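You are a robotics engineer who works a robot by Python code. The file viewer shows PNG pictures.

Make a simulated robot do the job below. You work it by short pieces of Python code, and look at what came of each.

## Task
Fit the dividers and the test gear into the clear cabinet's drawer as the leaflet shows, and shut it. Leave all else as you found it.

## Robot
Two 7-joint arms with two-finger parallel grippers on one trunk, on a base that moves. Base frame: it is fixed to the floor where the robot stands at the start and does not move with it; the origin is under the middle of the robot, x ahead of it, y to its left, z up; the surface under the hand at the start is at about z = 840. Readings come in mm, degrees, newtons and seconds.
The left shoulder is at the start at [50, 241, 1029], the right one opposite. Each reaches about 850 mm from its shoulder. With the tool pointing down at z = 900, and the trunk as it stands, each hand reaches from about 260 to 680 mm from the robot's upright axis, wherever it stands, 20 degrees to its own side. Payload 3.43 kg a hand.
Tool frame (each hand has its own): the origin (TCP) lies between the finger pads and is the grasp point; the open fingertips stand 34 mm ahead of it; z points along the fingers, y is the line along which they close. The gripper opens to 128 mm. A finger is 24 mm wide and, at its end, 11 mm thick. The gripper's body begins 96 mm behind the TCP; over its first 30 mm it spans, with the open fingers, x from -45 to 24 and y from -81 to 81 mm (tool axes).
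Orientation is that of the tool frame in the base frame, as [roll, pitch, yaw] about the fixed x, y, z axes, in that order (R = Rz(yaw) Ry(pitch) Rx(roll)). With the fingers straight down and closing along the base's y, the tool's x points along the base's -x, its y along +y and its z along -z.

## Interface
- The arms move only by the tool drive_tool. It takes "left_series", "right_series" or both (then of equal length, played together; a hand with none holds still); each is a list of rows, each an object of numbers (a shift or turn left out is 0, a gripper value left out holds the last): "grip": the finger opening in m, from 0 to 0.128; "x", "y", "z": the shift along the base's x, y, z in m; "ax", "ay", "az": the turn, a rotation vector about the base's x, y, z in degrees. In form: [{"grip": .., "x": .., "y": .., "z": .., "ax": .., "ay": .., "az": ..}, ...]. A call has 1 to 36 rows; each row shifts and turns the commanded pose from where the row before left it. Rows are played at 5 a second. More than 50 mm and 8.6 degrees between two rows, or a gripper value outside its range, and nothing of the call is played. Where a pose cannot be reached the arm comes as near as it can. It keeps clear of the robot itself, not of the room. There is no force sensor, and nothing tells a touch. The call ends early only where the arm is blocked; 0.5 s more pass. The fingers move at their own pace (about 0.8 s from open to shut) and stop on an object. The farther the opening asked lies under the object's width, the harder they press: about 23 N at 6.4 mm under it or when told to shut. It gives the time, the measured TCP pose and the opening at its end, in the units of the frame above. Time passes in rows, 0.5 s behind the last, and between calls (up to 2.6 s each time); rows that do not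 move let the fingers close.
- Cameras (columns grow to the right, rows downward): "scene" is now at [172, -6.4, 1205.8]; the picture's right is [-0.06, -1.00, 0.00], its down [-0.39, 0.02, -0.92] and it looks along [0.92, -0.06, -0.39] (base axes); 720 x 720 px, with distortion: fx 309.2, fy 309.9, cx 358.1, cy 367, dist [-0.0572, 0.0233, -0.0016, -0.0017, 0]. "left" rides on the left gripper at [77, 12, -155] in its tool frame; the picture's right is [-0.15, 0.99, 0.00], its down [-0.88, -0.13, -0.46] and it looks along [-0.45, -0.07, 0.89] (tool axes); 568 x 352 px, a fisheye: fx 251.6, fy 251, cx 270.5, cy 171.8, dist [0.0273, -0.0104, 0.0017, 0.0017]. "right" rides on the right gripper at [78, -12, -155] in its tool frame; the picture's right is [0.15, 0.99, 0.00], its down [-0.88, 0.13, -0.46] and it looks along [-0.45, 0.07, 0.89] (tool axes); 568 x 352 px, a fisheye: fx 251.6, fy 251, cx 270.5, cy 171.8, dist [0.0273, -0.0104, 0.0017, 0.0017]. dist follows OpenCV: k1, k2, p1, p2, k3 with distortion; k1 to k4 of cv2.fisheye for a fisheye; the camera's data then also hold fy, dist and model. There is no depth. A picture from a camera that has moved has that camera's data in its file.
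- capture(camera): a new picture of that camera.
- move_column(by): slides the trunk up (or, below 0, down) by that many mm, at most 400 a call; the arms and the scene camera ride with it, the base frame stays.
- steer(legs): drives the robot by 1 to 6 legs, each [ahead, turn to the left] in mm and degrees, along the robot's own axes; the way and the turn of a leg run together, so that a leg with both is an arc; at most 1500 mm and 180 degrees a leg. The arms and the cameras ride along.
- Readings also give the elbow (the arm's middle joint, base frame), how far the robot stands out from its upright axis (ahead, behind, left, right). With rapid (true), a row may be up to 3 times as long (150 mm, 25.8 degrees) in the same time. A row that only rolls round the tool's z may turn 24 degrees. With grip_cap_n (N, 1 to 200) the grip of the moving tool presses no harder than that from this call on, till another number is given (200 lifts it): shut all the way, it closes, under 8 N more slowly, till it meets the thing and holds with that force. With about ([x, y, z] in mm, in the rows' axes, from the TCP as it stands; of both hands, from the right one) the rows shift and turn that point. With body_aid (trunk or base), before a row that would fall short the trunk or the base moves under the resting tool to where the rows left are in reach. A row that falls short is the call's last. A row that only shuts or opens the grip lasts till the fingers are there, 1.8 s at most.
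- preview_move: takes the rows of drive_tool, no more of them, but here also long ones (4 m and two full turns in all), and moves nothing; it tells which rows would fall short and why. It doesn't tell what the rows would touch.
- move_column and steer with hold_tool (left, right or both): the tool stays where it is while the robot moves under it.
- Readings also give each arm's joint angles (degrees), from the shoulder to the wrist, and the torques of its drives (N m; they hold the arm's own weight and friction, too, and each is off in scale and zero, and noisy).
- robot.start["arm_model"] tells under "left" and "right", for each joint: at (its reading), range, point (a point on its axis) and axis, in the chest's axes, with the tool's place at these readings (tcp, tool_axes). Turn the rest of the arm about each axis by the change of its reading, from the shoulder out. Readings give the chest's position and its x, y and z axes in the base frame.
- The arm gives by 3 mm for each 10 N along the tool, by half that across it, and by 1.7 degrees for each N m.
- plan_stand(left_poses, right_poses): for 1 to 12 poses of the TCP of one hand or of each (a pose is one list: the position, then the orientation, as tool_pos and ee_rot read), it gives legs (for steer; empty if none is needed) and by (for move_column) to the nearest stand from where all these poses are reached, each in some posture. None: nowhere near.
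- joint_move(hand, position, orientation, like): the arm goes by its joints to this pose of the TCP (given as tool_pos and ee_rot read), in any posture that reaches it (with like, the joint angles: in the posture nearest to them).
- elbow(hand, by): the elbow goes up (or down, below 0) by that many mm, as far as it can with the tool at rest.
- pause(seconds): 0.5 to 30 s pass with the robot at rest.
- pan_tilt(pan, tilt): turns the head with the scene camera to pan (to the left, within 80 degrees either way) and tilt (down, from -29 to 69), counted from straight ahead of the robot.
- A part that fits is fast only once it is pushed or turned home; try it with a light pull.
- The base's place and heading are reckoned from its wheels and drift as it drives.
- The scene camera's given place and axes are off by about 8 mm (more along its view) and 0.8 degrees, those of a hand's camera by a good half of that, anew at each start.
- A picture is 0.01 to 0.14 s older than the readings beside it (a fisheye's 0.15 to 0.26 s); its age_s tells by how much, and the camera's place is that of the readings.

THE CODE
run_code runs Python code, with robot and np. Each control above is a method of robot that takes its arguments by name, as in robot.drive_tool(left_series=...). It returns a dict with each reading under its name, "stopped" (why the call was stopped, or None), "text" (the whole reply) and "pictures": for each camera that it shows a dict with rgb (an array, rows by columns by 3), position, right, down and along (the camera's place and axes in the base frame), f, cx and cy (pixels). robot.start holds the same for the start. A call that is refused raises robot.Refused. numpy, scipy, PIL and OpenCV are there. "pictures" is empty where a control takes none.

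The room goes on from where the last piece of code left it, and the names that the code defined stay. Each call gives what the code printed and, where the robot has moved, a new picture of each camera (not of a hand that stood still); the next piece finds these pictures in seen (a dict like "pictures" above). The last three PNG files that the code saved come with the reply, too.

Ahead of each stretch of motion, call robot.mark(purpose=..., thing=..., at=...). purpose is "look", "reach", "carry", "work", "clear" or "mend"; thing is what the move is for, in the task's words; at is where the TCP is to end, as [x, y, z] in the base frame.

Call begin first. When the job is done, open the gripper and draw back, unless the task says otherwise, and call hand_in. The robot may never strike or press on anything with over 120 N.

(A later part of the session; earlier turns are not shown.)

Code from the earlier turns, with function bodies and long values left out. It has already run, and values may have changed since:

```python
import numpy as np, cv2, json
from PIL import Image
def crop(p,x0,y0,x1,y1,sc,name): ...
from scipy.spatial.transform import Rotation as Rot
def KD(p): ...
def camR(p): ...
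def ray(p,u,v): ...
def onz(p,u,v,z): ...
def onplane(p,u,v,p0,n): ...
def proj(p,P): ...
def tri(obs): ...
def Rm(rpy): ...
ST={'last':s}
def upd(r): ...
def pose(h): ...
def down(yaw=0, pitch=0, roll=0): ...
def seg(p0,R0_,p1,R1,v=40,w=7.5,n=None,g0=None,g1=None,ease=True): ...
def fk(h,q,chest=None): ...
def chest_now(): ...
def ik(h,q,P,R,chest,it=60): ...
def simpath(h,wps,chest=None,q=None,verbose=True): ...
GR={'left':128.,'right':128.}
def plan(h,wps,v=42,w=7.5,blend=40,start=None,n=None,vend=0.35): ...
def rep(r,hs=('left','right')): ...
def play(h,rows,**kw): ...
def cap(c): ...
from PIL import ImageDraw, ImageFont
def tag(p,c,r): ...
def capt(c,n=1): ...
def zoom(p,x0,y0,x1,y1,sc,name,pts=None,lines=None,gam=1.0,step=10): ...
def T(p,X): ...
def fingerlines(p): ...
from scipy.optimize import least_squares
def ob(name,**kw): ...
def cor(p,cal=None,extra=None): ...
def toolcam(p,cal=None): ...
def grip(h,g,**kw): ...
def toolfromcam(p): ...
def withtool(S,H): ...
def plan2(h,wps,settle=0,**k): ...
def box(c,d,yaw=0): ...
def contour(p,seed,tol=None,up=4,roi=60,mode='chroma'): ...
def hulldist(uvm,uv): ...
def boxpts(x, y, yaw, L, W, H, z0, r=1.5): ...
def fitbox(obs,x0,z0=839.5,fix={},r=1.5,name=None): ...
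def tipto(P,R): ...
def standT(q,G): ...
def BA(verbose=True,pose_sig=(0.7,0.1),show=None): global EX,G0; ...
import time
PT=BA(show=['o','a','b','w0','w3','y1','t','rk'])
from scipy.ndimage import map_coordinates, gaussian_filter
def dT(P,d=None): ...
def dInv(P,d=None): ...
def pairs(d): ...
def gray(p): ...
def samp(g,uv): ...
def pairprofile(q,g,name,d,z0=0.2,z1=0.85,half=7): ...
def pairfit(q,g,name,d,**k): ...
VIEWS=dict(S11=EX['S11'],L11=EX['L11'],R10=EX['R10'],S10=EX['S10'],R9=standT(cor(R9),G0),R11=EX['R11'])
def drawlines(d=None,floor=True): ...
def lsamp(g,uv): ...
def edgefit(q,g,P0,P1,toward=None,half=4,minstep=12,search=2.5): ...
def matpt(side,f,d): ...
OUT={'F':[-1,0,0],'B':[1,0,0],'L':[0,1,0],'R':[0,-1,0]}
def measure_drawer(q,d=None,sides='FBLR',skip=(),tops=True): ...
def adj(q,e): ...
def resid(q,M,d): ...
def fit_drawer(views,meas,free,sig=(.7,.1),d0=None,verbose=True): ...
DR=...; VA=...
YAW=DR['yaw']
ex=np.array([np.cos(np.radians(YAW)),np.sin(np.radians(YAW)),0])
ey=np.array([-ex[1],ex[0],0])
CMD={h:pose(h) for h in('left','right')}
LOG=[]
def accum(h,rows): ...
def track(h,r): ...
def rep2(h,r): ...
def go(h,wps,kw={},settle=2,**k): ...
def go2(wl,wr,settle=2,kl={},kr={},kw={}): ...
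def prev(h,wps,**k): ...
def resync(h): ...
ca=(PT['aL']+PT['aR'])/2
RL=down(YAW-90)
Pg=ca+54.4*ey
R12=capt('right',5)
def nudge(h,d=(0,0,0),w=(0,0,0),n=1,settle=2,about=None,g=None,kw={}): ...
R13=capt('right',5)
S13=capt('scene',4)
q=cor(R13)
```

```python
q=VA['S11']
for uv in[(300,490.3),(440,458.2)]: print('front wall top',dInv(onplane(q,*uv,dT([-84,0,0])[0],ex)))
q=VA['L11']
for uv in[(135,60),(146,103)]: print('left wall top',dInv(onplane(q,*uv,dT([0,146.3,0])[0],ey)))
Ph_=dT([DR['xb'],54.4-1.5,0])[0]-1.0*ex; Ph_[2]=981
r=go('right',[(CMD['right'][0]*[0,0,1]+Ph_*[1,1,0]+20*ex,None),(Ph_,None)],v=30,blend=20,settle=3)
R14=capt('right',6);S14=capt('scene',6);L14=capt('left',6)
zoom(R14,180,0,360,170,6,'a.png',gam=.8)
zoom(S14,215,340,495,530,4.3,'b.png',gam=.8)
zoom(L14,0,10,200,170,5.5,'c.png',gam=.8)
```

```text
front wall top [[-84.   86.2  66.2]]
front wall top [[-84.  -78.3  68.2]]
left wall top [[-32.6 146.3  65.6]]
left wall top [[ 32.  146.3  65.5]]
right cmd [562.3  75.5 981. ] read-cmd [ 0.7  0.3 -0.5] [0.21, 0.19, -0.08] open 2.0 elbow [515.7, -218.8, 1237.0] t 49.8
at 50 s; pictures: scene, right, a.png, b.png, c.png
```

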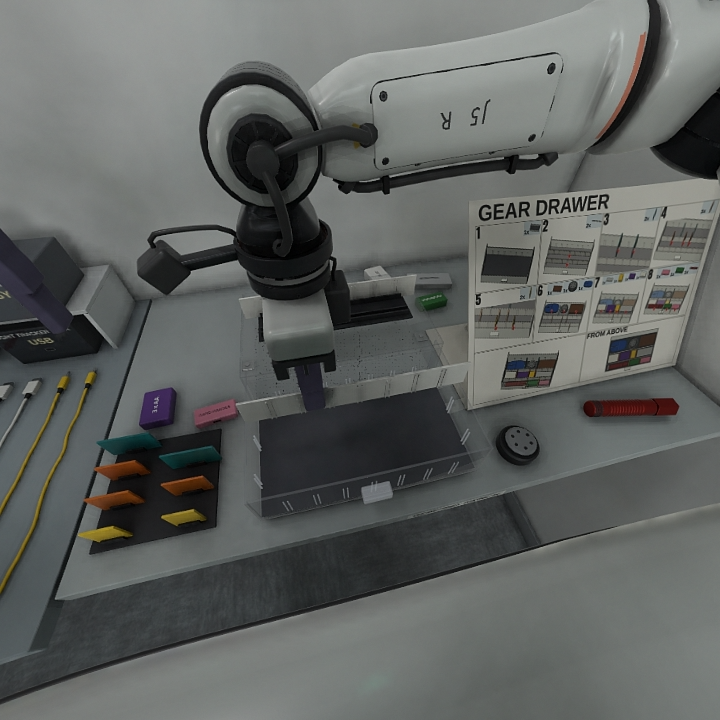

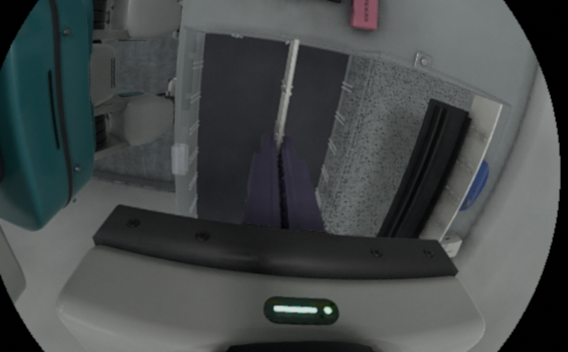

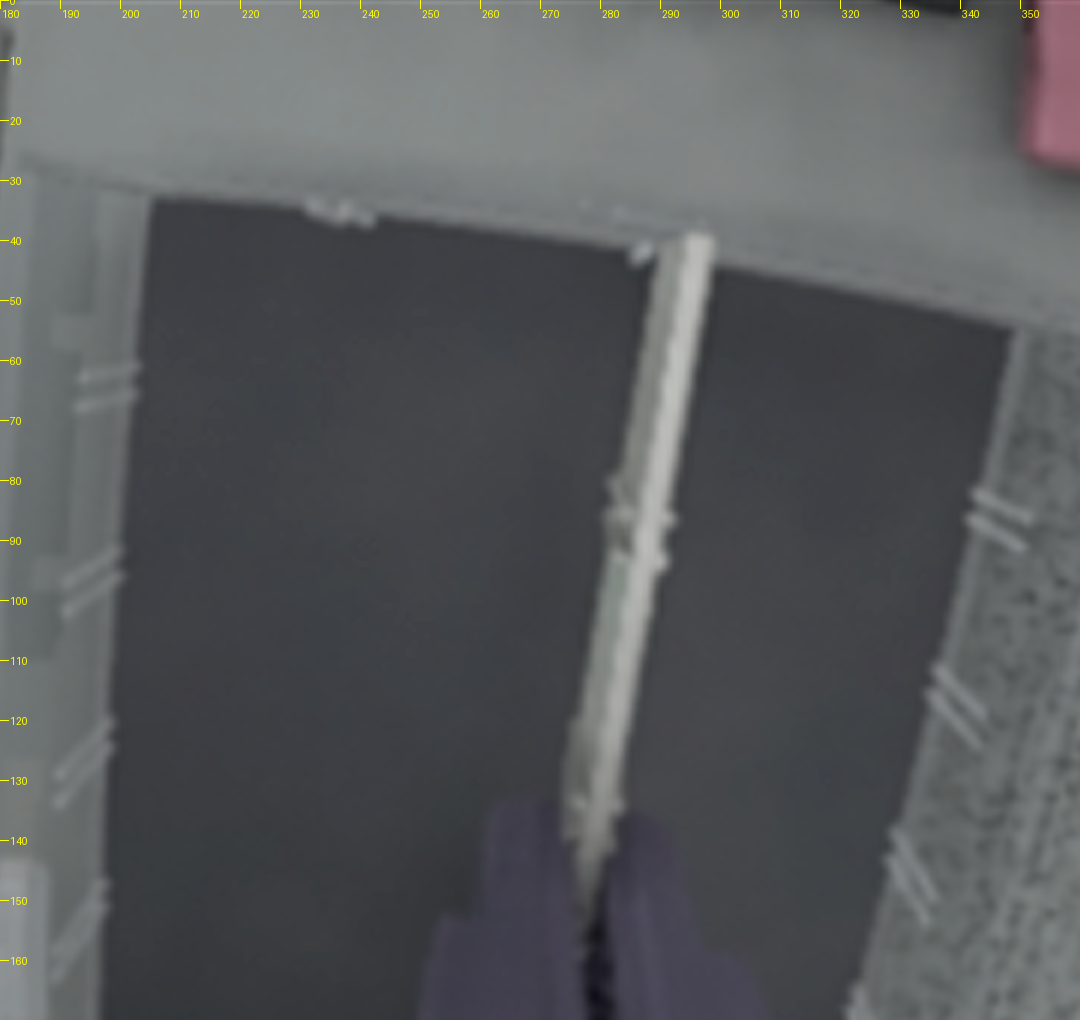

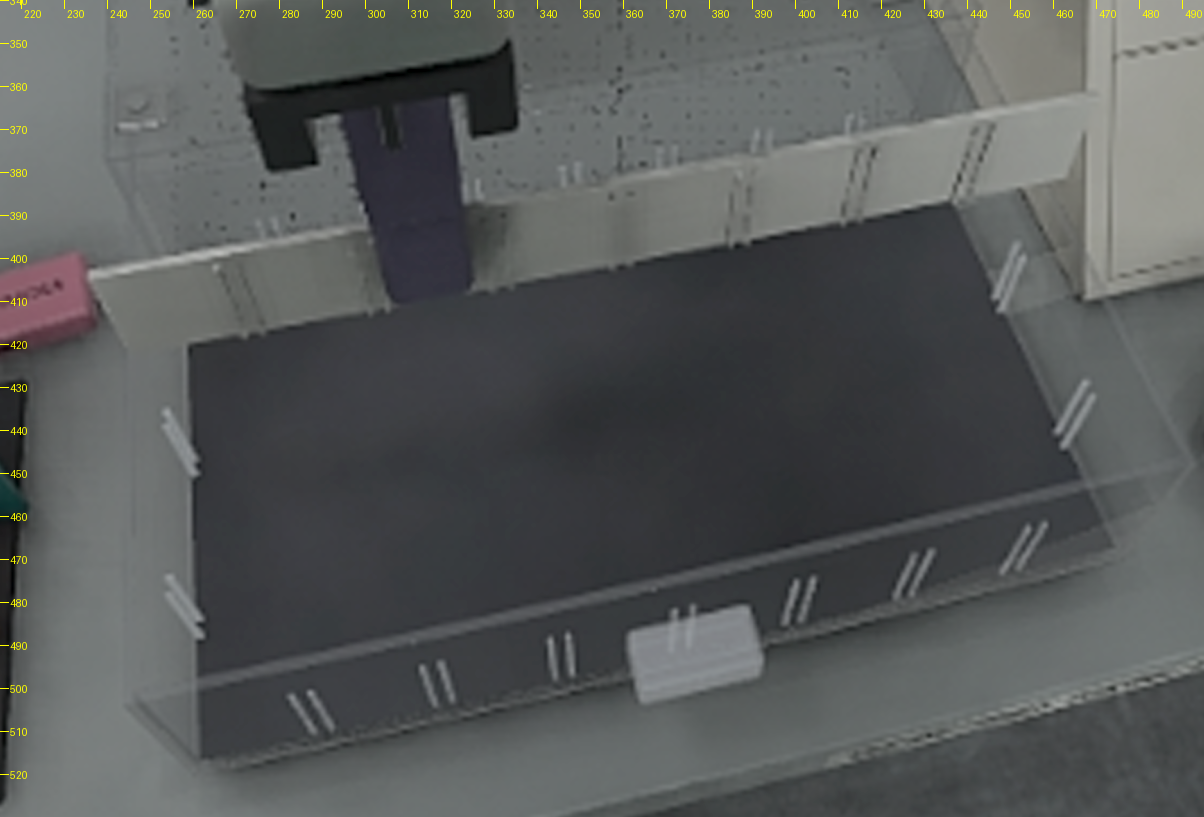

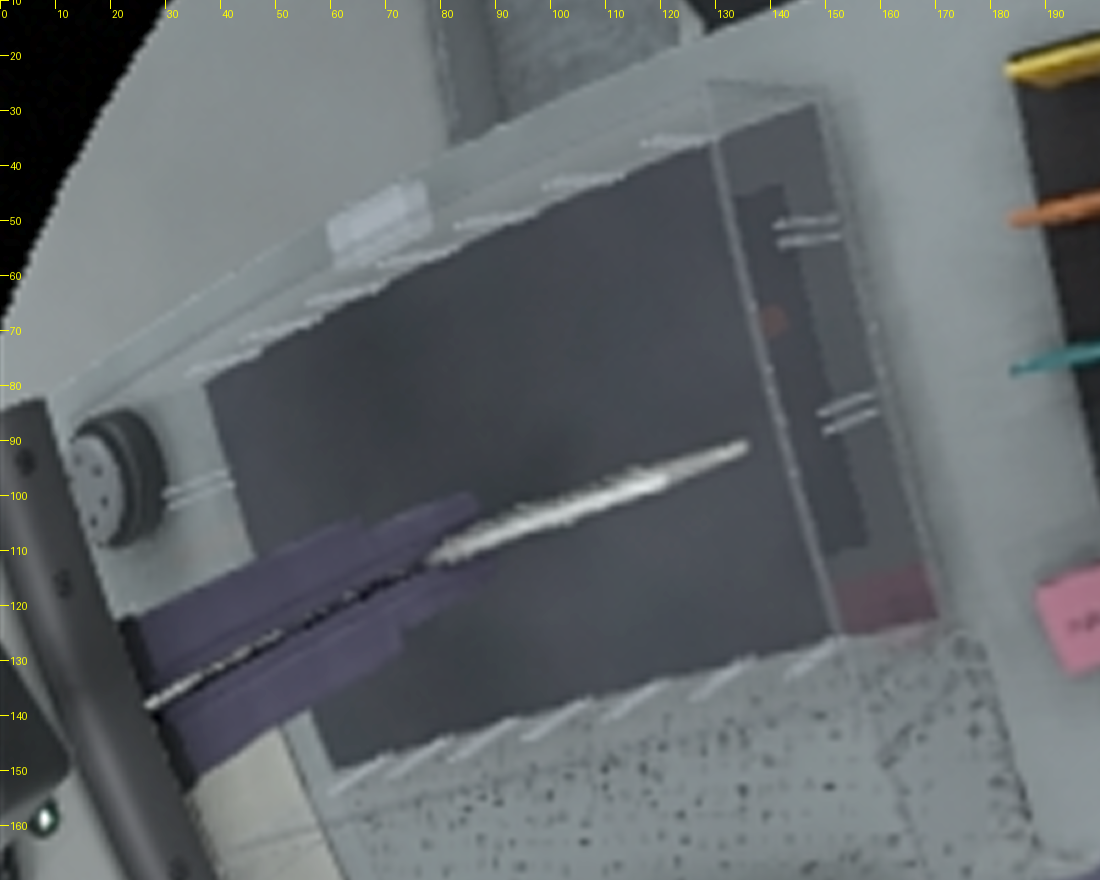

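```python
def handboxes(h,own=False,m=1.5):
    p,R=pose(h);R=R.as_matrix();o=ST['last'][h+'_opening']/2; B=[]
    for sg in(-1,1):
        y=sorted([sg*(o-.5),sg*(o+11+m)]);B.append((p,R,np.array([-12-m,y[0],-4]),np.array([12+m,y[1],34+m])))
        y=sorted([sg*(o-.5),sg*(o+21+m)]);B.append((p,R,np.array([-13-m,y[0],-96]),np.array([13+m,y[1],0])))
    B.append((p,R,np.array([-47,-84,-150]),np.array([27,84,-88])))
    if not own:
        B.append((p,R,np.array([-55,-55,-290]),np.array([55,55,-150])));B.append((p,R,np.array([50,-40,-205]),np.array([112,40,-140])))
    return B
def hidden(q,P,B):
    o=q['position']
    for c,R,lo,hi in B:
        a=R.T@(o-c);b=R.T@(np.array(P)-c);d=b-a;d[np.abs(d)<1e-9]=1e-9
        t0=(lo-a)/d;t1=(hi-a)/d;tn=np.minimum(t0,t1).max();tf=np.maximum(t0,t1).min()
        if tn<tf and tn<0.995 and tf>0: return True
    return False
def occl(q):
    return handboxes('left',q['cam']=='left')+handboxes('right',q['cam']=='right')
# a plate/box in the drawer frame: o = centre of its bottom face, dims sx,sy,sz, small turns rx,ry,rz
def pT(P,b,d=None):
    R=Rot.from_rotvec([b['rx'],b['ry'],b['rz']],degrees=True).as_matrix()
    return dT(np.atleast_2d(P)@R.T+[b['x'],b['y'],b['z']],d)
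def pbox(b,d=None,m=0):
    o=pT([0,0,0],b,d)[0];R=(pT(np.eye(3),b,d)-o).T
    return (o,R,np.array([-b['sx']/2-m,-b['sy']/2-m,-m]),np.array([b['sx']/2+m,b['sy']/2+m,b['sz']+m]))
def upt(u,b): return np.array([u[0]*b['sx']/2,u[1]*b['sy']/2,(u[2]+1)*b['sz']/2])
def plines(b,col=(0,255,255)):
    V=lambda *u:pT(upt(u,b),b)[0]
    L=[[V(-1,-1,e),V(1,-1,e),V(1,1,e),V(-1,1,e),V(-1,-1,e)] for e in(-1,1)]+[[V(a,c,-1),V(a,c,1)] for a in(-1,1) for c in(-1,1)]
    return [(l,col) for l in L]
def measure_plate(q,b,B,g=None,seglen=14,search=2.0,avoid=None,signed=True,minstep=12):
    g=gray(q) if g is None else g; o,R,lo,hi=pbox(b); c=R.T@(q['position']-o); M=[]; dims=[b['sx'],b['sy'],b['sz']]
    front=lambda ax,sg: (c[ax]>hi[ax]) if sg>0 else (c[ax]<lo[ax])
    cen=pT([0,0,b['sz']/2],b)[0]
    for ax in range(3):
        if dims[ax]<6: continue
        a1,a2=[i for i in range(3) if i!=ax]
        for s1 in(-1,1):
            for s2 in(-1,1):
                if front(a1,s1)==front(a2,s2): continue
                n=max(1,int(dims[ax]/seglen))
                for i in range(n):
                    us=[]
                    for f in(-.92+1.84*(i+.1)/n,-.92+1.84*(i+.5)/n,-.92+1.84*(i+.9)/n):
                        u=np.zeros(3);u[ax]=f;u[a1]=s1;u[a2]=s2;us.append(u)
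                    if avoid is not None and avoid(upt(us[1],b),ax): continue
                    P=pT([upt(u,b) for u in us],b)
                    if any(hidden(q,p_,B) for p_ in P): continue
                    out=np.zeros(3);out[a1]=s1*(not front(a1,s1));out[a2]=s2*(not front(a2,s2))
                    # inward direction in the image
                    e=R[:,ax];v=P[1]-q['position'];nn=np.cross(e,v);nn/=np.linalg.norm(nn)
                    if nn@(cen-P[1])<0: nn=-nn
                    m=edgefit(q,g,P[0],P[2],nn,search=search,minstep=minstep)
                    if m: m.update(u=us[1],name='e%d%+d%+d'%(ax,s1,s2),sig=.25);M.append(m)
    return M
def vis_drawer(q,B,**k):
    M=measure_drawer(q,**k);out=[]
    for m in M:
        P=m['f'](DR)
        if m['name'].startswith('mat'): T_=[P+a*9*ex+c*9*ey for a,c in((1,0),(-1,0),(0,1),(0,-1))]
        else: T_=[P+[0,0,dz]+a*4*ex+a*c*4*ey for dz in((-11,0,11) if 'top' not in m['name'] else(-4,4)) for a in(-1,1) for c in(-1,1)]
        if not any(hidden(q,p_,B) for p_ in T_): out.append(m)
    return out
def fit_plate(views,MD,MP,b0,prior,dfree=(),sig=(.7,.12),verbose=True,extra=None):
    ks=list(views); keys=list(prior); nb=len(keys); nd=len(dfree)
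    def un(x):
        b=dict(b0);b.update(zip(keys,x[:nb]));d=dict(DR);d.update(zip(dfree,x[nb:nb+nd]));return b,d,x[nb+nd:].reshape(-1,7)
    def rp(q,M,b,d,bias):
        if not M: return np.zeros(0)
        uv=proj(q,pT([upt(m['u'],b) for m in M],b,d)); return np.array([((u-m['uv'])@m['n']-bias)/m['sig'] for u,m in zip(uv,M)])
    def f(x):
        b,d,E=un(x);o=[]
        for i,k in enumerate(ks):
            q=adj(views[k],E[i,:6]);o+=[resid(q,MD[k],d),rp(q,MP[k],b,d,E[i,6])]
        o.append((E/np.r_[np.repeat(sig,3),.25]).ravel());o.append([(b[k]-prior[k][0])/prior[k][1] for k in keys])
        if extra: o.append(extra(b,d))
        return np.concatenate(o)
    sol=least_squares(f,np.r_[[b0[k] for k in keys],[DR[k] for k in dfree],np.zeros(7*len(ks))],loss='cauchy',f_scale=1.5,max_nfev=15)
    b,d,E=un(sol.x);C=np.linalg.pinv(sol.jac.T@sol.jac);sd=np.sqrt(np.diag(C))
    out={k:adj(views[k],E[i,:6]) for i,k in enumerate(ks)}
    if verbose:
        print(' '.join('%s=%.2f(%.2f)'%(k,b[k],s_) for k,s_ in zip(keys,sd)),{k:round(float(d[k]),2) for k in dfree})
        for i,k in enumerate(ks):
            r=resid(out[k],MD[k],d);r2=rp(out[k],MP[k],b,d,E[i,6])
            print(' ',k,'drawer',len(r),'%.2f'%(np.median(np.abs(r)) if len(r) else 0),'plate',len(r2),'%.2f'%(np.median(np.abs(r2)) if len(r2) else 0),'out',int((np.abs(r2)>3).sum()),np.round(E[i],2).tolist())
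    return b,d,out
def ends(b):
    ax=0 if b['sx']>b['sy'] else 1; e=np.zeros(3);e[ax]=max(b['sx'],b['sy'])/2
    return dInv(pT([e,-e],b))
def ribavoid(P,ax): return ax==1 and abs(P[1])<125 and abs((P[1]+18.13)%36.27-18.13)<10
PLACED=[]
def locate(pics,b0,prior,sides,iters=2,avoid=None,gfun=None,dfree=(),seglen=14,skip=(),extra=None):
    global DR
    V0={k:cor(p) for k,p in pics.items()};V=dict(V0);b=dict(b0)
    for it in range(iters):
        MD={};MP={}
        for k,q in V.items():
            B=occl(q); PB=[pbox(a,m=1) for a in PLACED]
            MD[k]=vis_drawer(q,B+PB+[pbox(b,m=2)],sides=sides.get(k,''),skip=skip)
            MP[k]=measure_plate(q,b,B+[pbox(a) for a in PLACED],g=None if gfun is None else gfun(q),avoid=avoid,search=2.5 if it==0 else 1.5,seglen=seglen)
        b,d,V=fit_plate(V0,MD,MP,b,prior,dfree=dfree,verbose=it==iters-1,extra=extra); DR=d
    with np.printoptions(precision=2): print('ends (drawer frame)',ends(b).tolist() and np.round(ends(b),2).tolist())
    return b,V,MD,MP
def show(q,b,roi,sc,name=None,M=(),gam=.8,lines=True):
    im=zoom(q,*roi,sc,None,lines=(plines(b)+drawlines()) if lines else None,gam=gam);d=ImageDraw.Draw(im)
    for m in M:
        X,Y=(m['uv']-roi[:2])*sc;d.ellipse([X-2,Y-2,X+2,Y+2],outline=(255,255,0))
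    if name: im.save(name)
    return im
t0=time.time()
b0=dict(x=DR['xb'],y=0,z=77.5,rx=0,ry=0,rz=0,sx=3,sy=289,sz=42)
prior=dict(x=(11.4,3),y=(0,3),z=(77,3),rx=(0,1),ry=(0,.5),rz=(0,1),sx=(3,.5),sy=(289,1.5),sz=(42,1.5))
b,V,MD,MP=locate(dict(S=S14,R=R14,L=L14),b0,prior,dict(S='BLR',R='FB',L='FBR'),avoid=ribavoid,iters=3,seglen=12)
print(time.time()-t0)
show(V['S'],b,(215,340,495,530),4.3,'a.png',MD['S']+MP['S']);show(V['R'],b,(180,0,360,170),6,'b.png',MD['R']+MP['R']);show(V['L'],b,(0,10,200,170),5.5,'c.png',MD['L']+MP['L'])
```

```text
x=10.09(0.49) y=-1.79(0.39) z=78.33(1.05) rx=0.06(0.31) ry=0.24(0.43) rz=-0.03(0.20) sx=3.01(0.37) sy=289.98(1.20) sz=40.67(1.72) {}
  S drawer 31 0.34 plate 21 0.30 out 0 [-0.33, 0.15, -0.11, -0.01, 0.12, -0.05, -0.32]
  R drawer 24 0.77 plate 6 0.30 out 0 [0.44, 0.32, 0.82, 0.03, 0.31, -0.14, 0.16]
  L drawer 38 0.22 plate 10 0.67 out 3 [-1.41, 0.9, 0.29, 0.06, 0.05, -0.04, -0.03]
ends (drawer frame) [[10.17, 143.2, 78.48], [10.01, -146.78, 78.18]]
35.586204051971436
at 50 s; pictures: a.png, b.png, c.png
```

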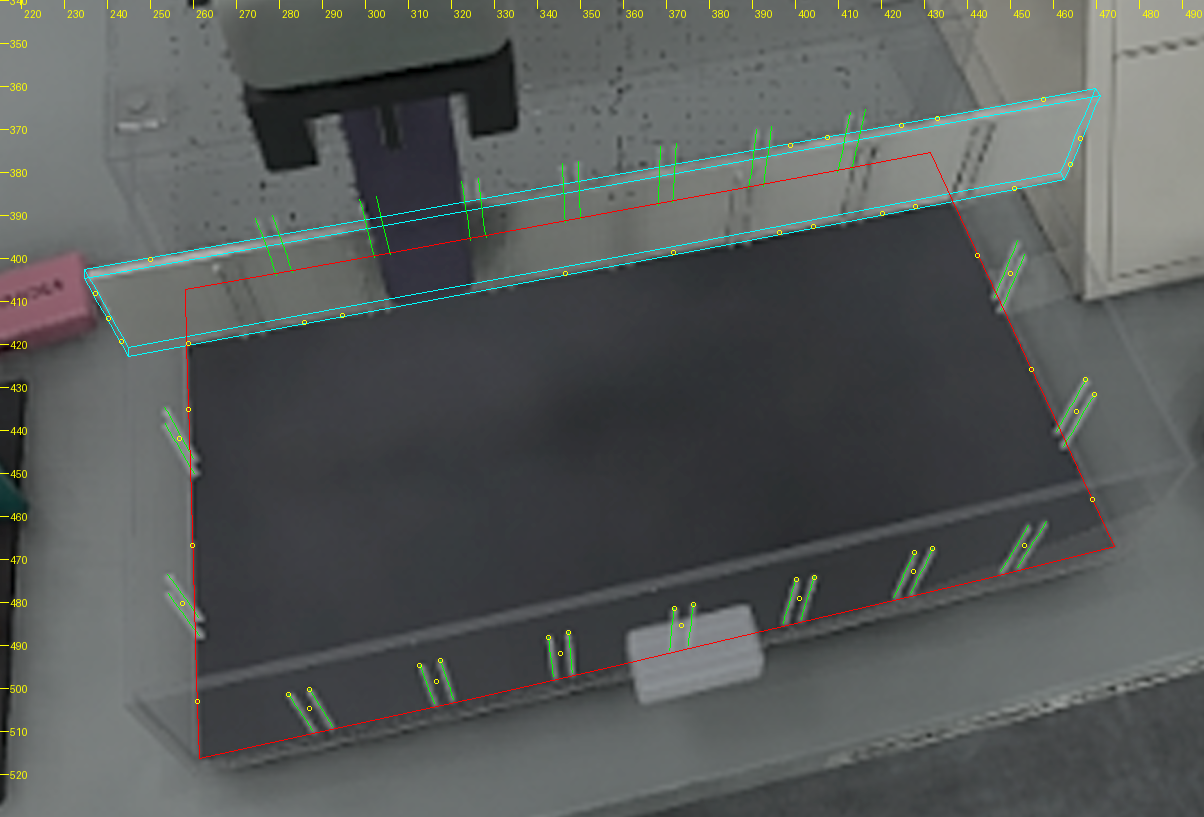

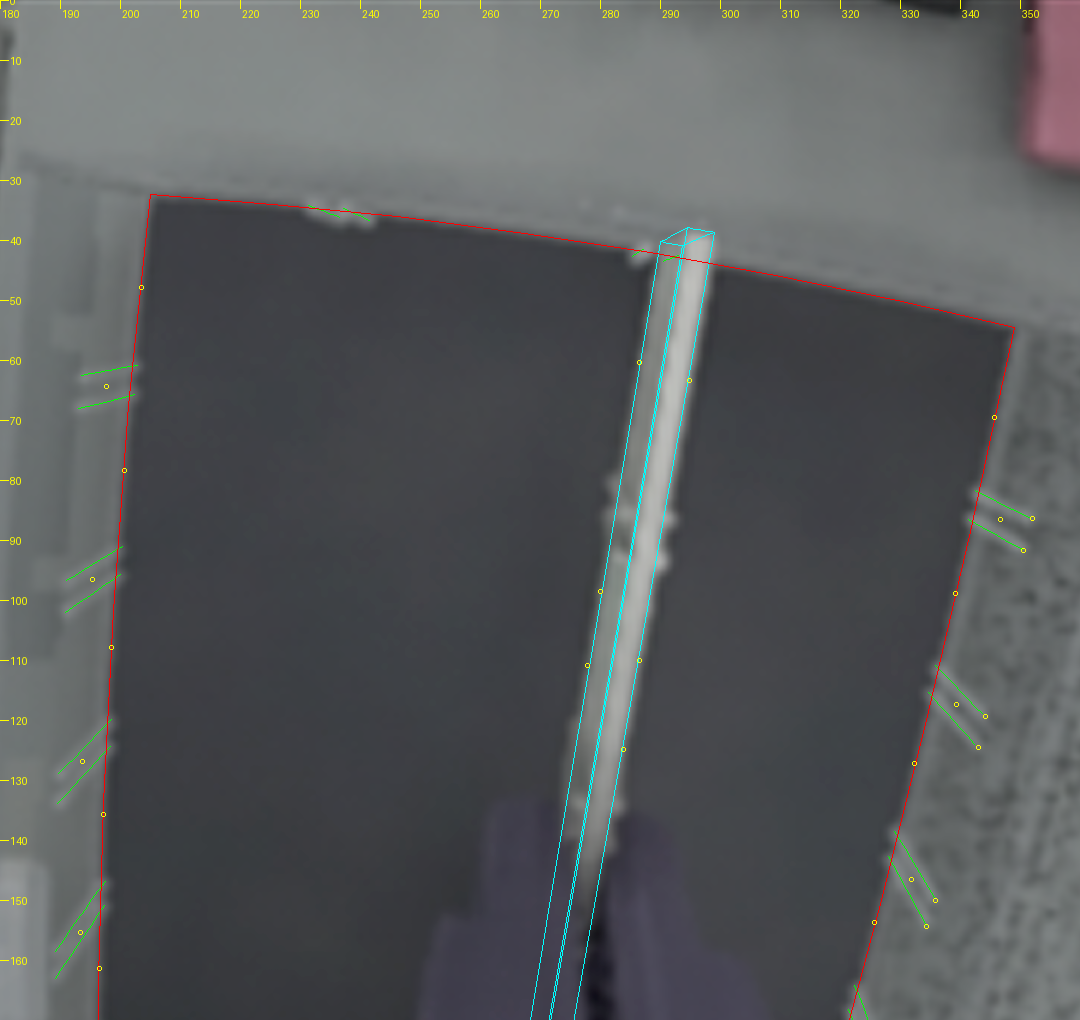

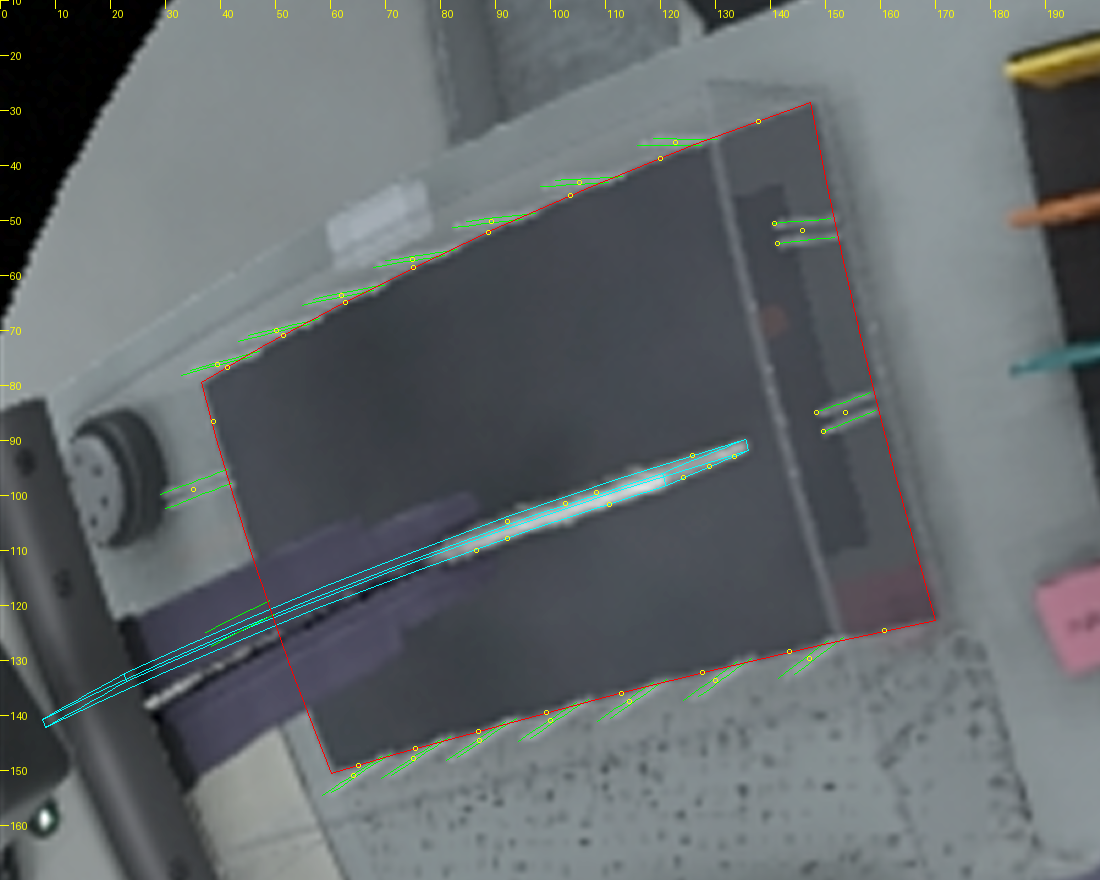

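```python
q=V['R']
for uv in[(291.5,86.5),(290.5,93.3)]: print(dInv(onz(q,*uv,DR['z']+b['z']+36.3)))
def seq(h,steps,settle=3,kw={}):
    """steps: list of (d_drawer(3), w_drawer(3), about_world or None, n); turns are about a point that rides along"""
    p,R=CMD[h]; rows=[]; Rz=Rot.from_euler('z',DR['yaw'],degrees=True); off=None
    for st in steps:
        d=Rz.apply(np.array(st[0],float));w=Rz.apply(np.array(st[1],float));n=st[3]
        if st[2] is not None: off=R.inv().apply(np.array(st[2])-p)
        for i in range(n):
            a=p+(R.apply(off) if off is not None else 0); Ri=Rot.from_rotvec(w/n,degrees=True)
            pn=a+Ri.apply(p-a)+d/n; s_=(pn-p)/1000;p=pn;R=Ri*R
            rows.append(dict(x=float(s_[0]),y=float(s_[1]),z=float(s_[2]),ax=float(w[0]/n),ay=float(w[1]/n),az=float(w[2]/n)))
    rows+=[dict(x=0.)]*settle
    r=play(h,rows,**kw);accum(h,rows);rep2(h,r);return r
cen=pT([0,0,0],b)[0]
robot.mark(purpose='work',thing='first long divider, into the rear slots',at=(CMD['right'][0]+[1,2,-78]).tolist())
r=seq('right',[([1.3,0,-12],[-1.25,0,0.03],cen,2),([0,2.3,-0.5],[0,0,0],None,1),([0,0,-7],[0.4,0,0],None,2),([0,-0.5,-17.5],[0.15,0,0],None,3)])
R15=capt('right',6);S15=capt('scene',6);L15=capt('left',6)
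b0=dict(b,x=11.4,y=0,z=b['z']-37,rx=-0.65,rz=0)
prior=dict(x=(11.4,2),y=(0,2),z=(b0['z'],1.2),rx=(-.65,.6),ry=(0.1,.3),rz=(0,.5),sx=(3,.3),sy=(289.5,1),sz=(41.5,1))
b,V,MD,MP=locate(dict(S=S15,R=R15,L=L15),b0,prior,dict(S='BLR',R='FB',L='FBR'),avoid=ribavoid,iters=2,seglen=12)
show(V['S'],b,(215,340,495,530),4.3,'a.png',MD['S']+MP['S'],lines=False);show(V['R'],b,(260,20,330,70),14,'b.png',lines=False);show(V['L'],b,(100,60,180,120),12,'c.png',lines=False)
```

```text
[[ 12.8 109.3 114.6]]
[[ 13.  104.4 114.6]]
right cmd [563.7  77.9 943.3] read-cmd [-0.1  0.5 -0.5] [-0.0, -0.0, -0.01] open 2.0 elbow [525.5, -211.5, 1219.8] t 52.1
x=11.25(0.35) y=0.08(0.31) z=41.82(0.75) rx=-0.68(0.28) ry=0.08(0.26) rz=-0.03(0.16) sx=2.96(0.25) sy=290.14(0.78) sz=40.51(1.21) {}
  S drawer 32 0.24 plate 17 0.20 out 0 [-0.59, 0.25, -0.23, -0.02, 0.07, -0.08, -0.23]
  R drawer 23 0.70 plate 6 0.40 out 0 [0.76, -0.24, 0.34, -0.05, 0.08, -0.1, 0.11]
  L drawer 25 0.17 plate 10 0.33 out 1 [-1.98, 0.59, 0.14, 0.07, -0.03, -0.05, -0.04]
ends (drawer frame) [[11.31, 145.14, 40.1], [11.18, -144.98, 43.54]]
at 52 s; pictures: scene, right, a.png, b.png, c.png
```

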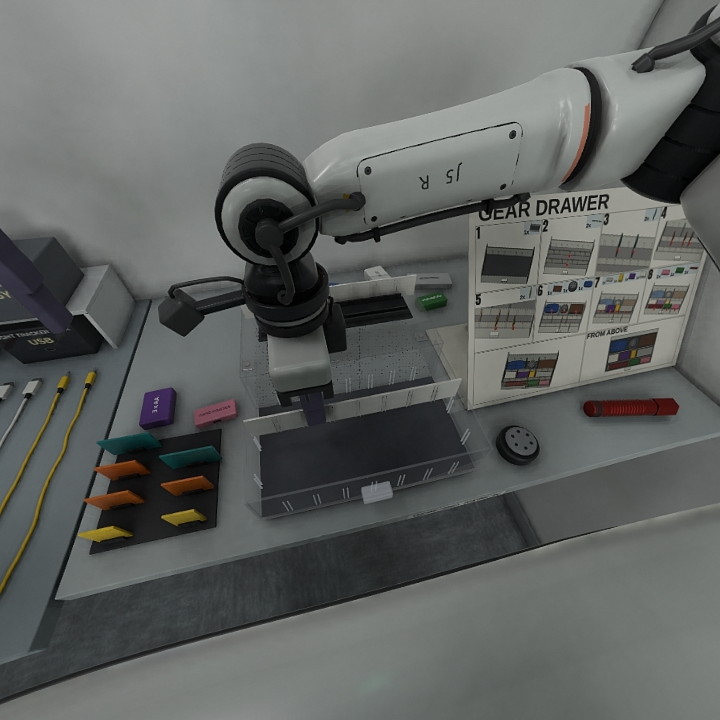

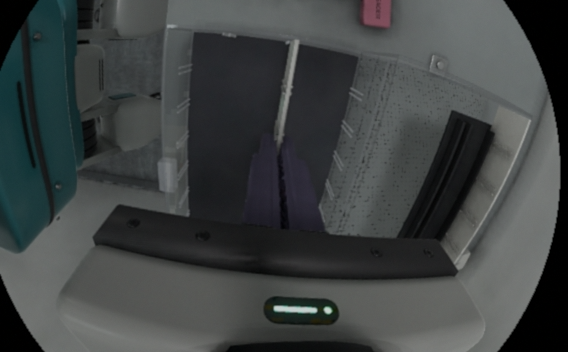

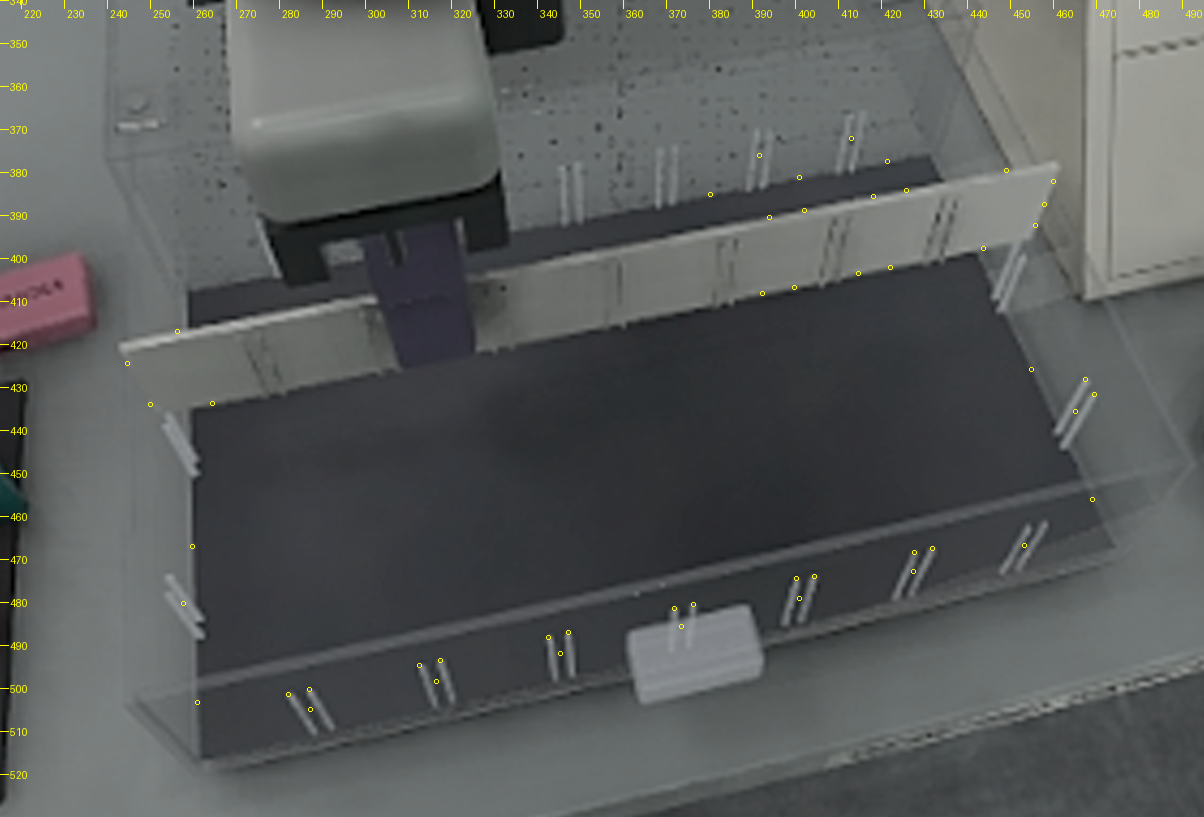

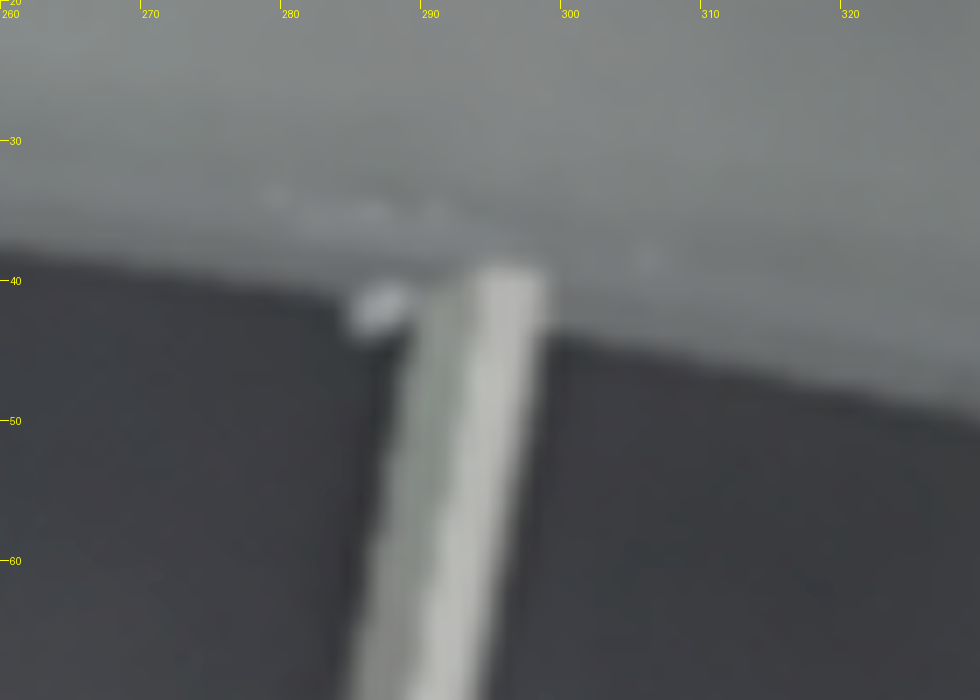

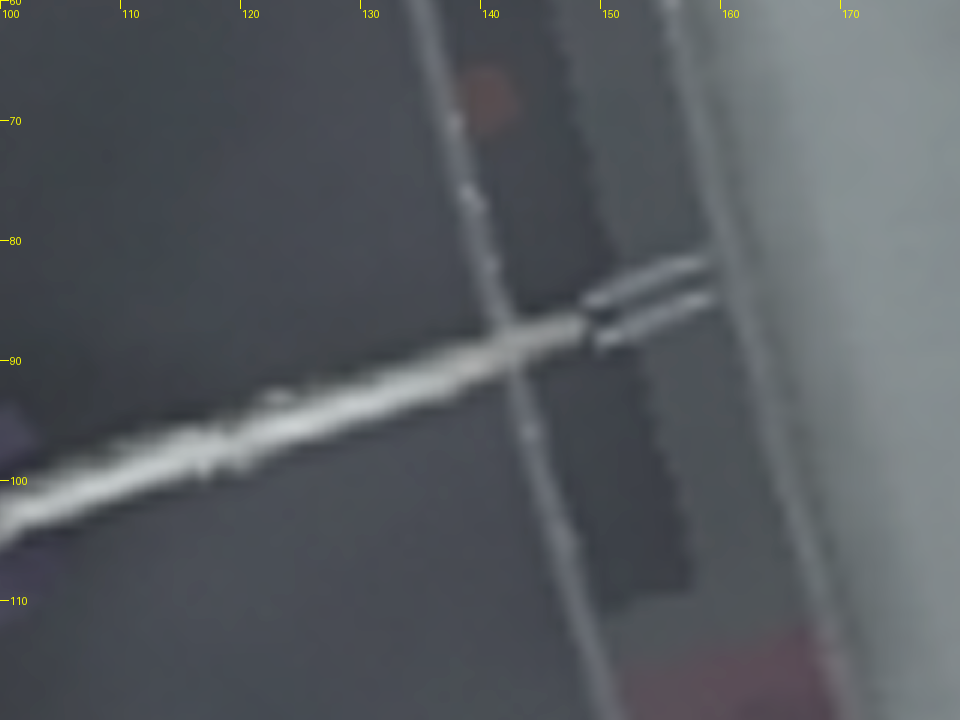

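```python
r=seq('right',[([0.17,0,0],[0,0,0],None,1),([0,0,-12],[0,0,0],None,3)])
print(r['right_joint torques'])
R16=capt('right',4);S16=capt('scene',4);L16=capt('left',4)
b0=dict(b,x=11.4,z=b['z']-12)
prior=dict(x=(11.4,2),y=(0,2),z=(b0['z'],3),rx=(-.65,1.5),ry=(0.1,.3),rz=(0,.5),sx=(3,.3),sy=(290,.5),sz=(41,.7))
b,V,MD,MP=locate(dict(S=S16,R=R16,L=L16),b0,prior,dict(S='BLR',R='FB',L='FBR'),avoid=ribavoid,iters=2,seglen=12)
show(V['S'],b,(215,340,495,530),4.3,'a.png',MD['S']+MP['S'],lines=False)
```

```text
right cmd [563.9  77.9 931.3] read-cmd [-0.1  2.7  3.9] [0.29, -0.12, -0.01] open 2.0 elbow [523.7, -214.9, 1224.8] t 53.6
[8.6, -0.15, 4.86, -0.6, -0.34, -0.8, 0.09]
x=10.97(0.43) y=0.34(0.72) z=34.61(0.86) rx=0.06(0.34) ry=0.09(0.26) rz=-0.06(0.19) sx=2.98(0.25) sy=289.99(0.50) sz=40.80(0.71) {}
  S drawer 35 0.39 plate 17 0.19 out 0 [-0.78, 0.18, -0.16, 0.01, 0.03, -0.12, -0.26]
  R drawer 23 0.47 plate 6 0.39 out 0 [0.21, -0.35, 0.44, -0.05, 0.2, -0.14, 0.07]
  L drawer 24 0.12 plate 9 0.36 out 0 [-0.67, 0.1, 0.14, 0.01, -0.0, -0.01, 0.04]
ends (drawer frame) [[11.12, 145.34, 34.76], [10.81, -144.65, 34.46]]
at 54 s; pictures: scene, right, a.png
```

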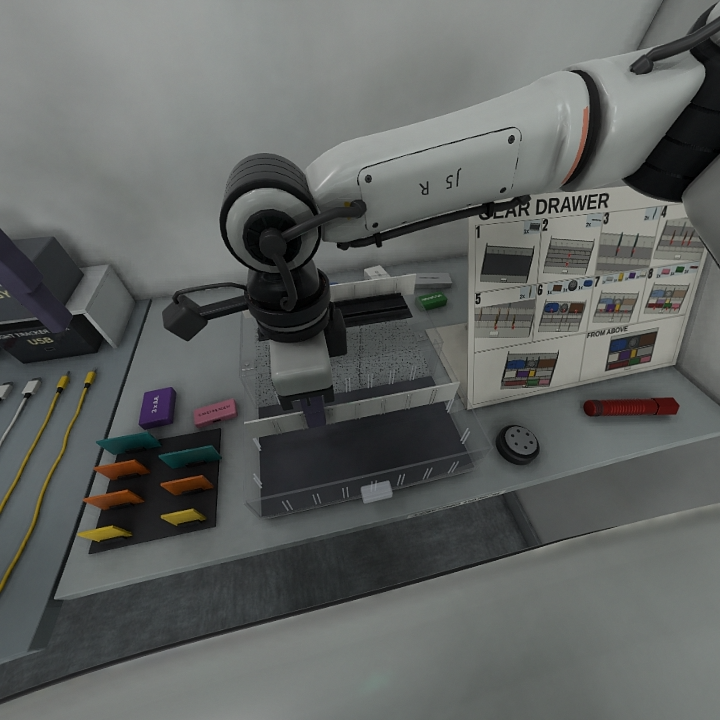

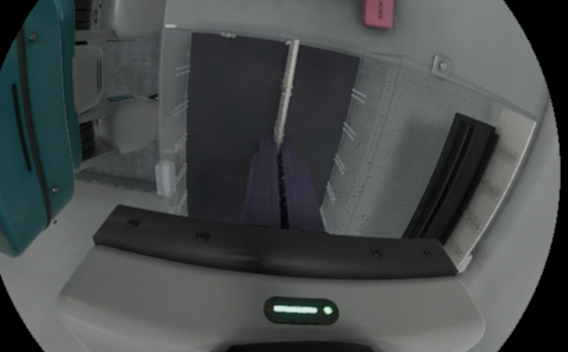

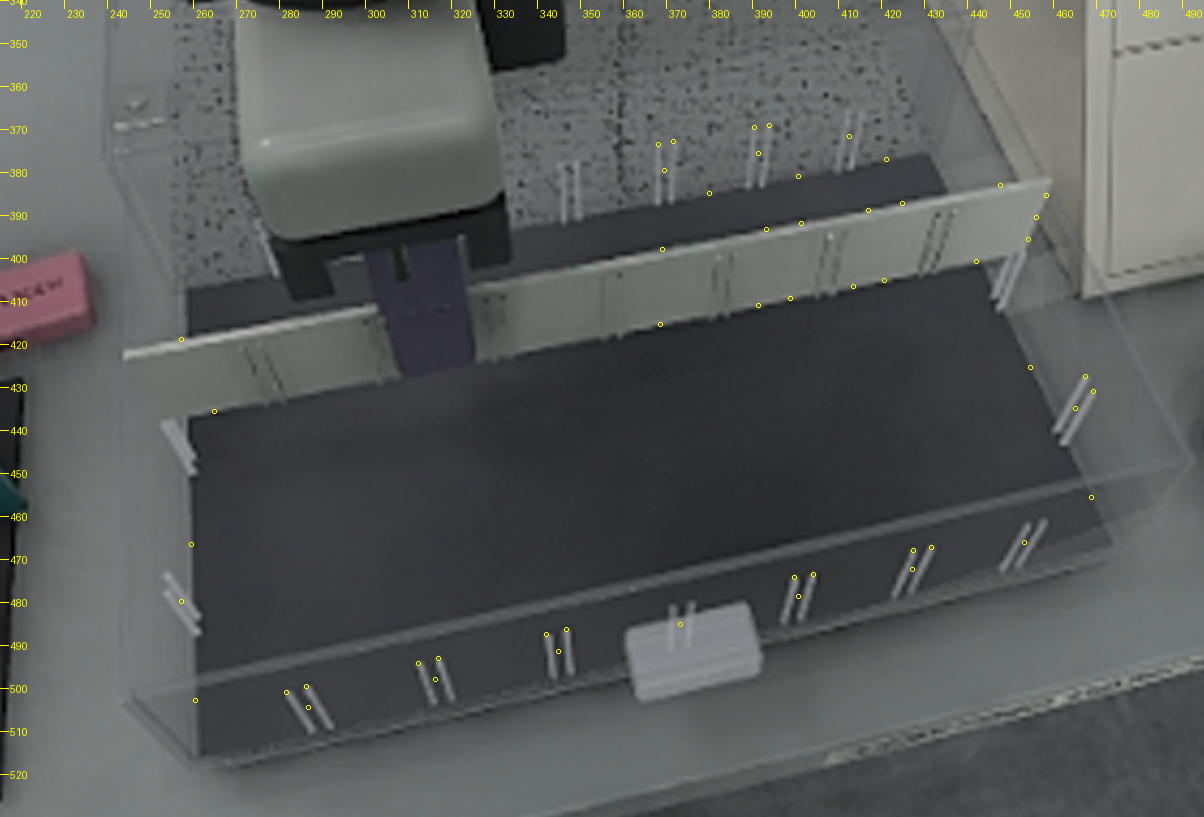

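```python
def montage(ims,name,cols=None):
    cols=cols or len(ims);w=max(i.width for i in ims);h=max(i.height for i in ims);o=Image.new('RGB',(w*cols,h*((len(ims)+cols-1)//cols)))
    for i,im in enumerate(ims):o.paste(im,(w*(i%cols),h*(i//cols)))
    o.save(name)
montage([zoom(p,270,25,310,60,14,None,gam=.8) for p in(R15,R16)]+[zoom(p,215,18,255,53,14,None,gam=.8) for p in(R15,R16)],'a.png',2)
montage([zoom(p,135,72,170,100,16,None,gam=.8) for p in(L15,L16)]+[zoom(p,435,385,470,413,16,None,gam=.8) for p in(S15,S16)],'b.png',2)
def sepfit(q,name):
    o=pairprofile(q,gray(q),name,DR)
    if o is None: return
    ss,pr,sep,n,m,ln,z=o
    if sep<3.5 or ln<5:return
    w=np.abs(ss)<sep/2+3
    f=lambda x:(x[0]*np.exp(-(ss-x[2]-x[3]/2)**2/2/x[4]**2)+x[1]*np.exp(-(ss-x[2]+x[3]/2)**2/2/x[4]**2)+x[5]+x[6]*ss-pr)[w]
    x=least_squares(f,[30,30,0,sep,1,pr.min(),0]).x
    return name,round(x[3]/sep*DR['sp'],2),round(x[4]/sep*DR['sp'],2),round(sep,1)
for q in(V['R'],VIEWS['R9'],VA['R10'],VA['S10']): print([a for a in(sepfit(q,n) for n in pairs(DR)) if a])
```

```text
[('F1', np.float64(5.29), np.float64(1.01), np.float64(5.8)), ('B1', np.float64(5.21), np.float64(0.99), np.float64(5.8)), ('F2', np.float64(5.43), np.float64(1.12), np.float64(4.6)), ('B2', np.float64(5.33), np.float64(1.21), np.float64(4.7)), ('B3', np.float64(5.21), np.float64(1.46), np.float64(3.6)), ('Ra', np.float64(8.26), np.float64(3.07), np.float64(4.1)), ('Rb', np.float64(4.86), np.float64(1.85), np.float64(4.2))]
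[('F1', np.float64(2.17), np.float64(0.19), np.float64(4.6)), ('B1', np.float64(-37.52), np.float64(-3.04), np.float64(3.6)), ('F2', np.float64(5.32), np.float64(1.16), np.float64(5.3)), ('B2', np.float64(3.6), np.float64(1.74), np.float64(3.8)), ('F3', np.float64(5.77), np.float64(0.77), np.float64(5.9)), ('B3', np.float64(5.74), np.float64(0.85), np.float64(3.9)), ('F4', np.float64(5.33), np.float64(0.95), np.float64(6.3)), ('B4', np.float64(5.98), np.float64(1.42), np.float64(4.0)), ('F5', np.float64(6.56), np.float64(0.92), np.float64(6.3)), ('B5', np.float64(4.86), np.float64(1.07), np.float64(4.0)), ('F6', np.float64(5.3), np.float64(1.08), np.float64(5.9)), ('B6', np.float64(7.14), np.float64(0.98), np.float64(3.9)), ('F7', np.float64(5.35), np.float64(1.15), np.float64(5.2)), ('B7', np.float64(4.42), np.float64(1.64), np.float64(3.8))]
[('B2', np.float64(5.56), np.float64(1.11), np.float64(4.1)), ('B3', np.float64(5.09), np.float64(0.98), np.float64(4.5)), ('B4', np.float64(5.07), np.float64(0.96), np.float64(4.7)), ('B5', np.float64(5.11), np.float64(1.01), np.float64(4.7)), ('B6', np.float64(5.3), np.float64(1.18), np.float64(4.3)), ('B7', np.float64(5.31), np.float64(1.26), np.float64(3.8)), ('Ra', np.float64(5.36), np.float64(1.04), np.float64(4.6)), ('Rb', np.float64(7.19), np.float64(1.92), np.float64(3.9))]
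[('F1', np.float64(5.26), np.float64(0.86), np.float64(4.2)), ('F2', np.float64(5.34), np.float64(0.85), np.float64(4.3)), ('F3', np.float64(5.27), np.float64(-0.82), np.float64(4.3)), ('F4', np.float64(5.36), np.float64(0.74), np.float64(4.4)), ('F5', np.float64(5.2), np.float64(-0.76), np.float64(4.4)), ('F6', np.float64(5.47), np.float64(0.77), np.float64(4.4)), ('F7', np.float64(5.17), np.float64(-0.78), np.float64(4.3))]
at 54 s; pictures: a.png, b.png
```

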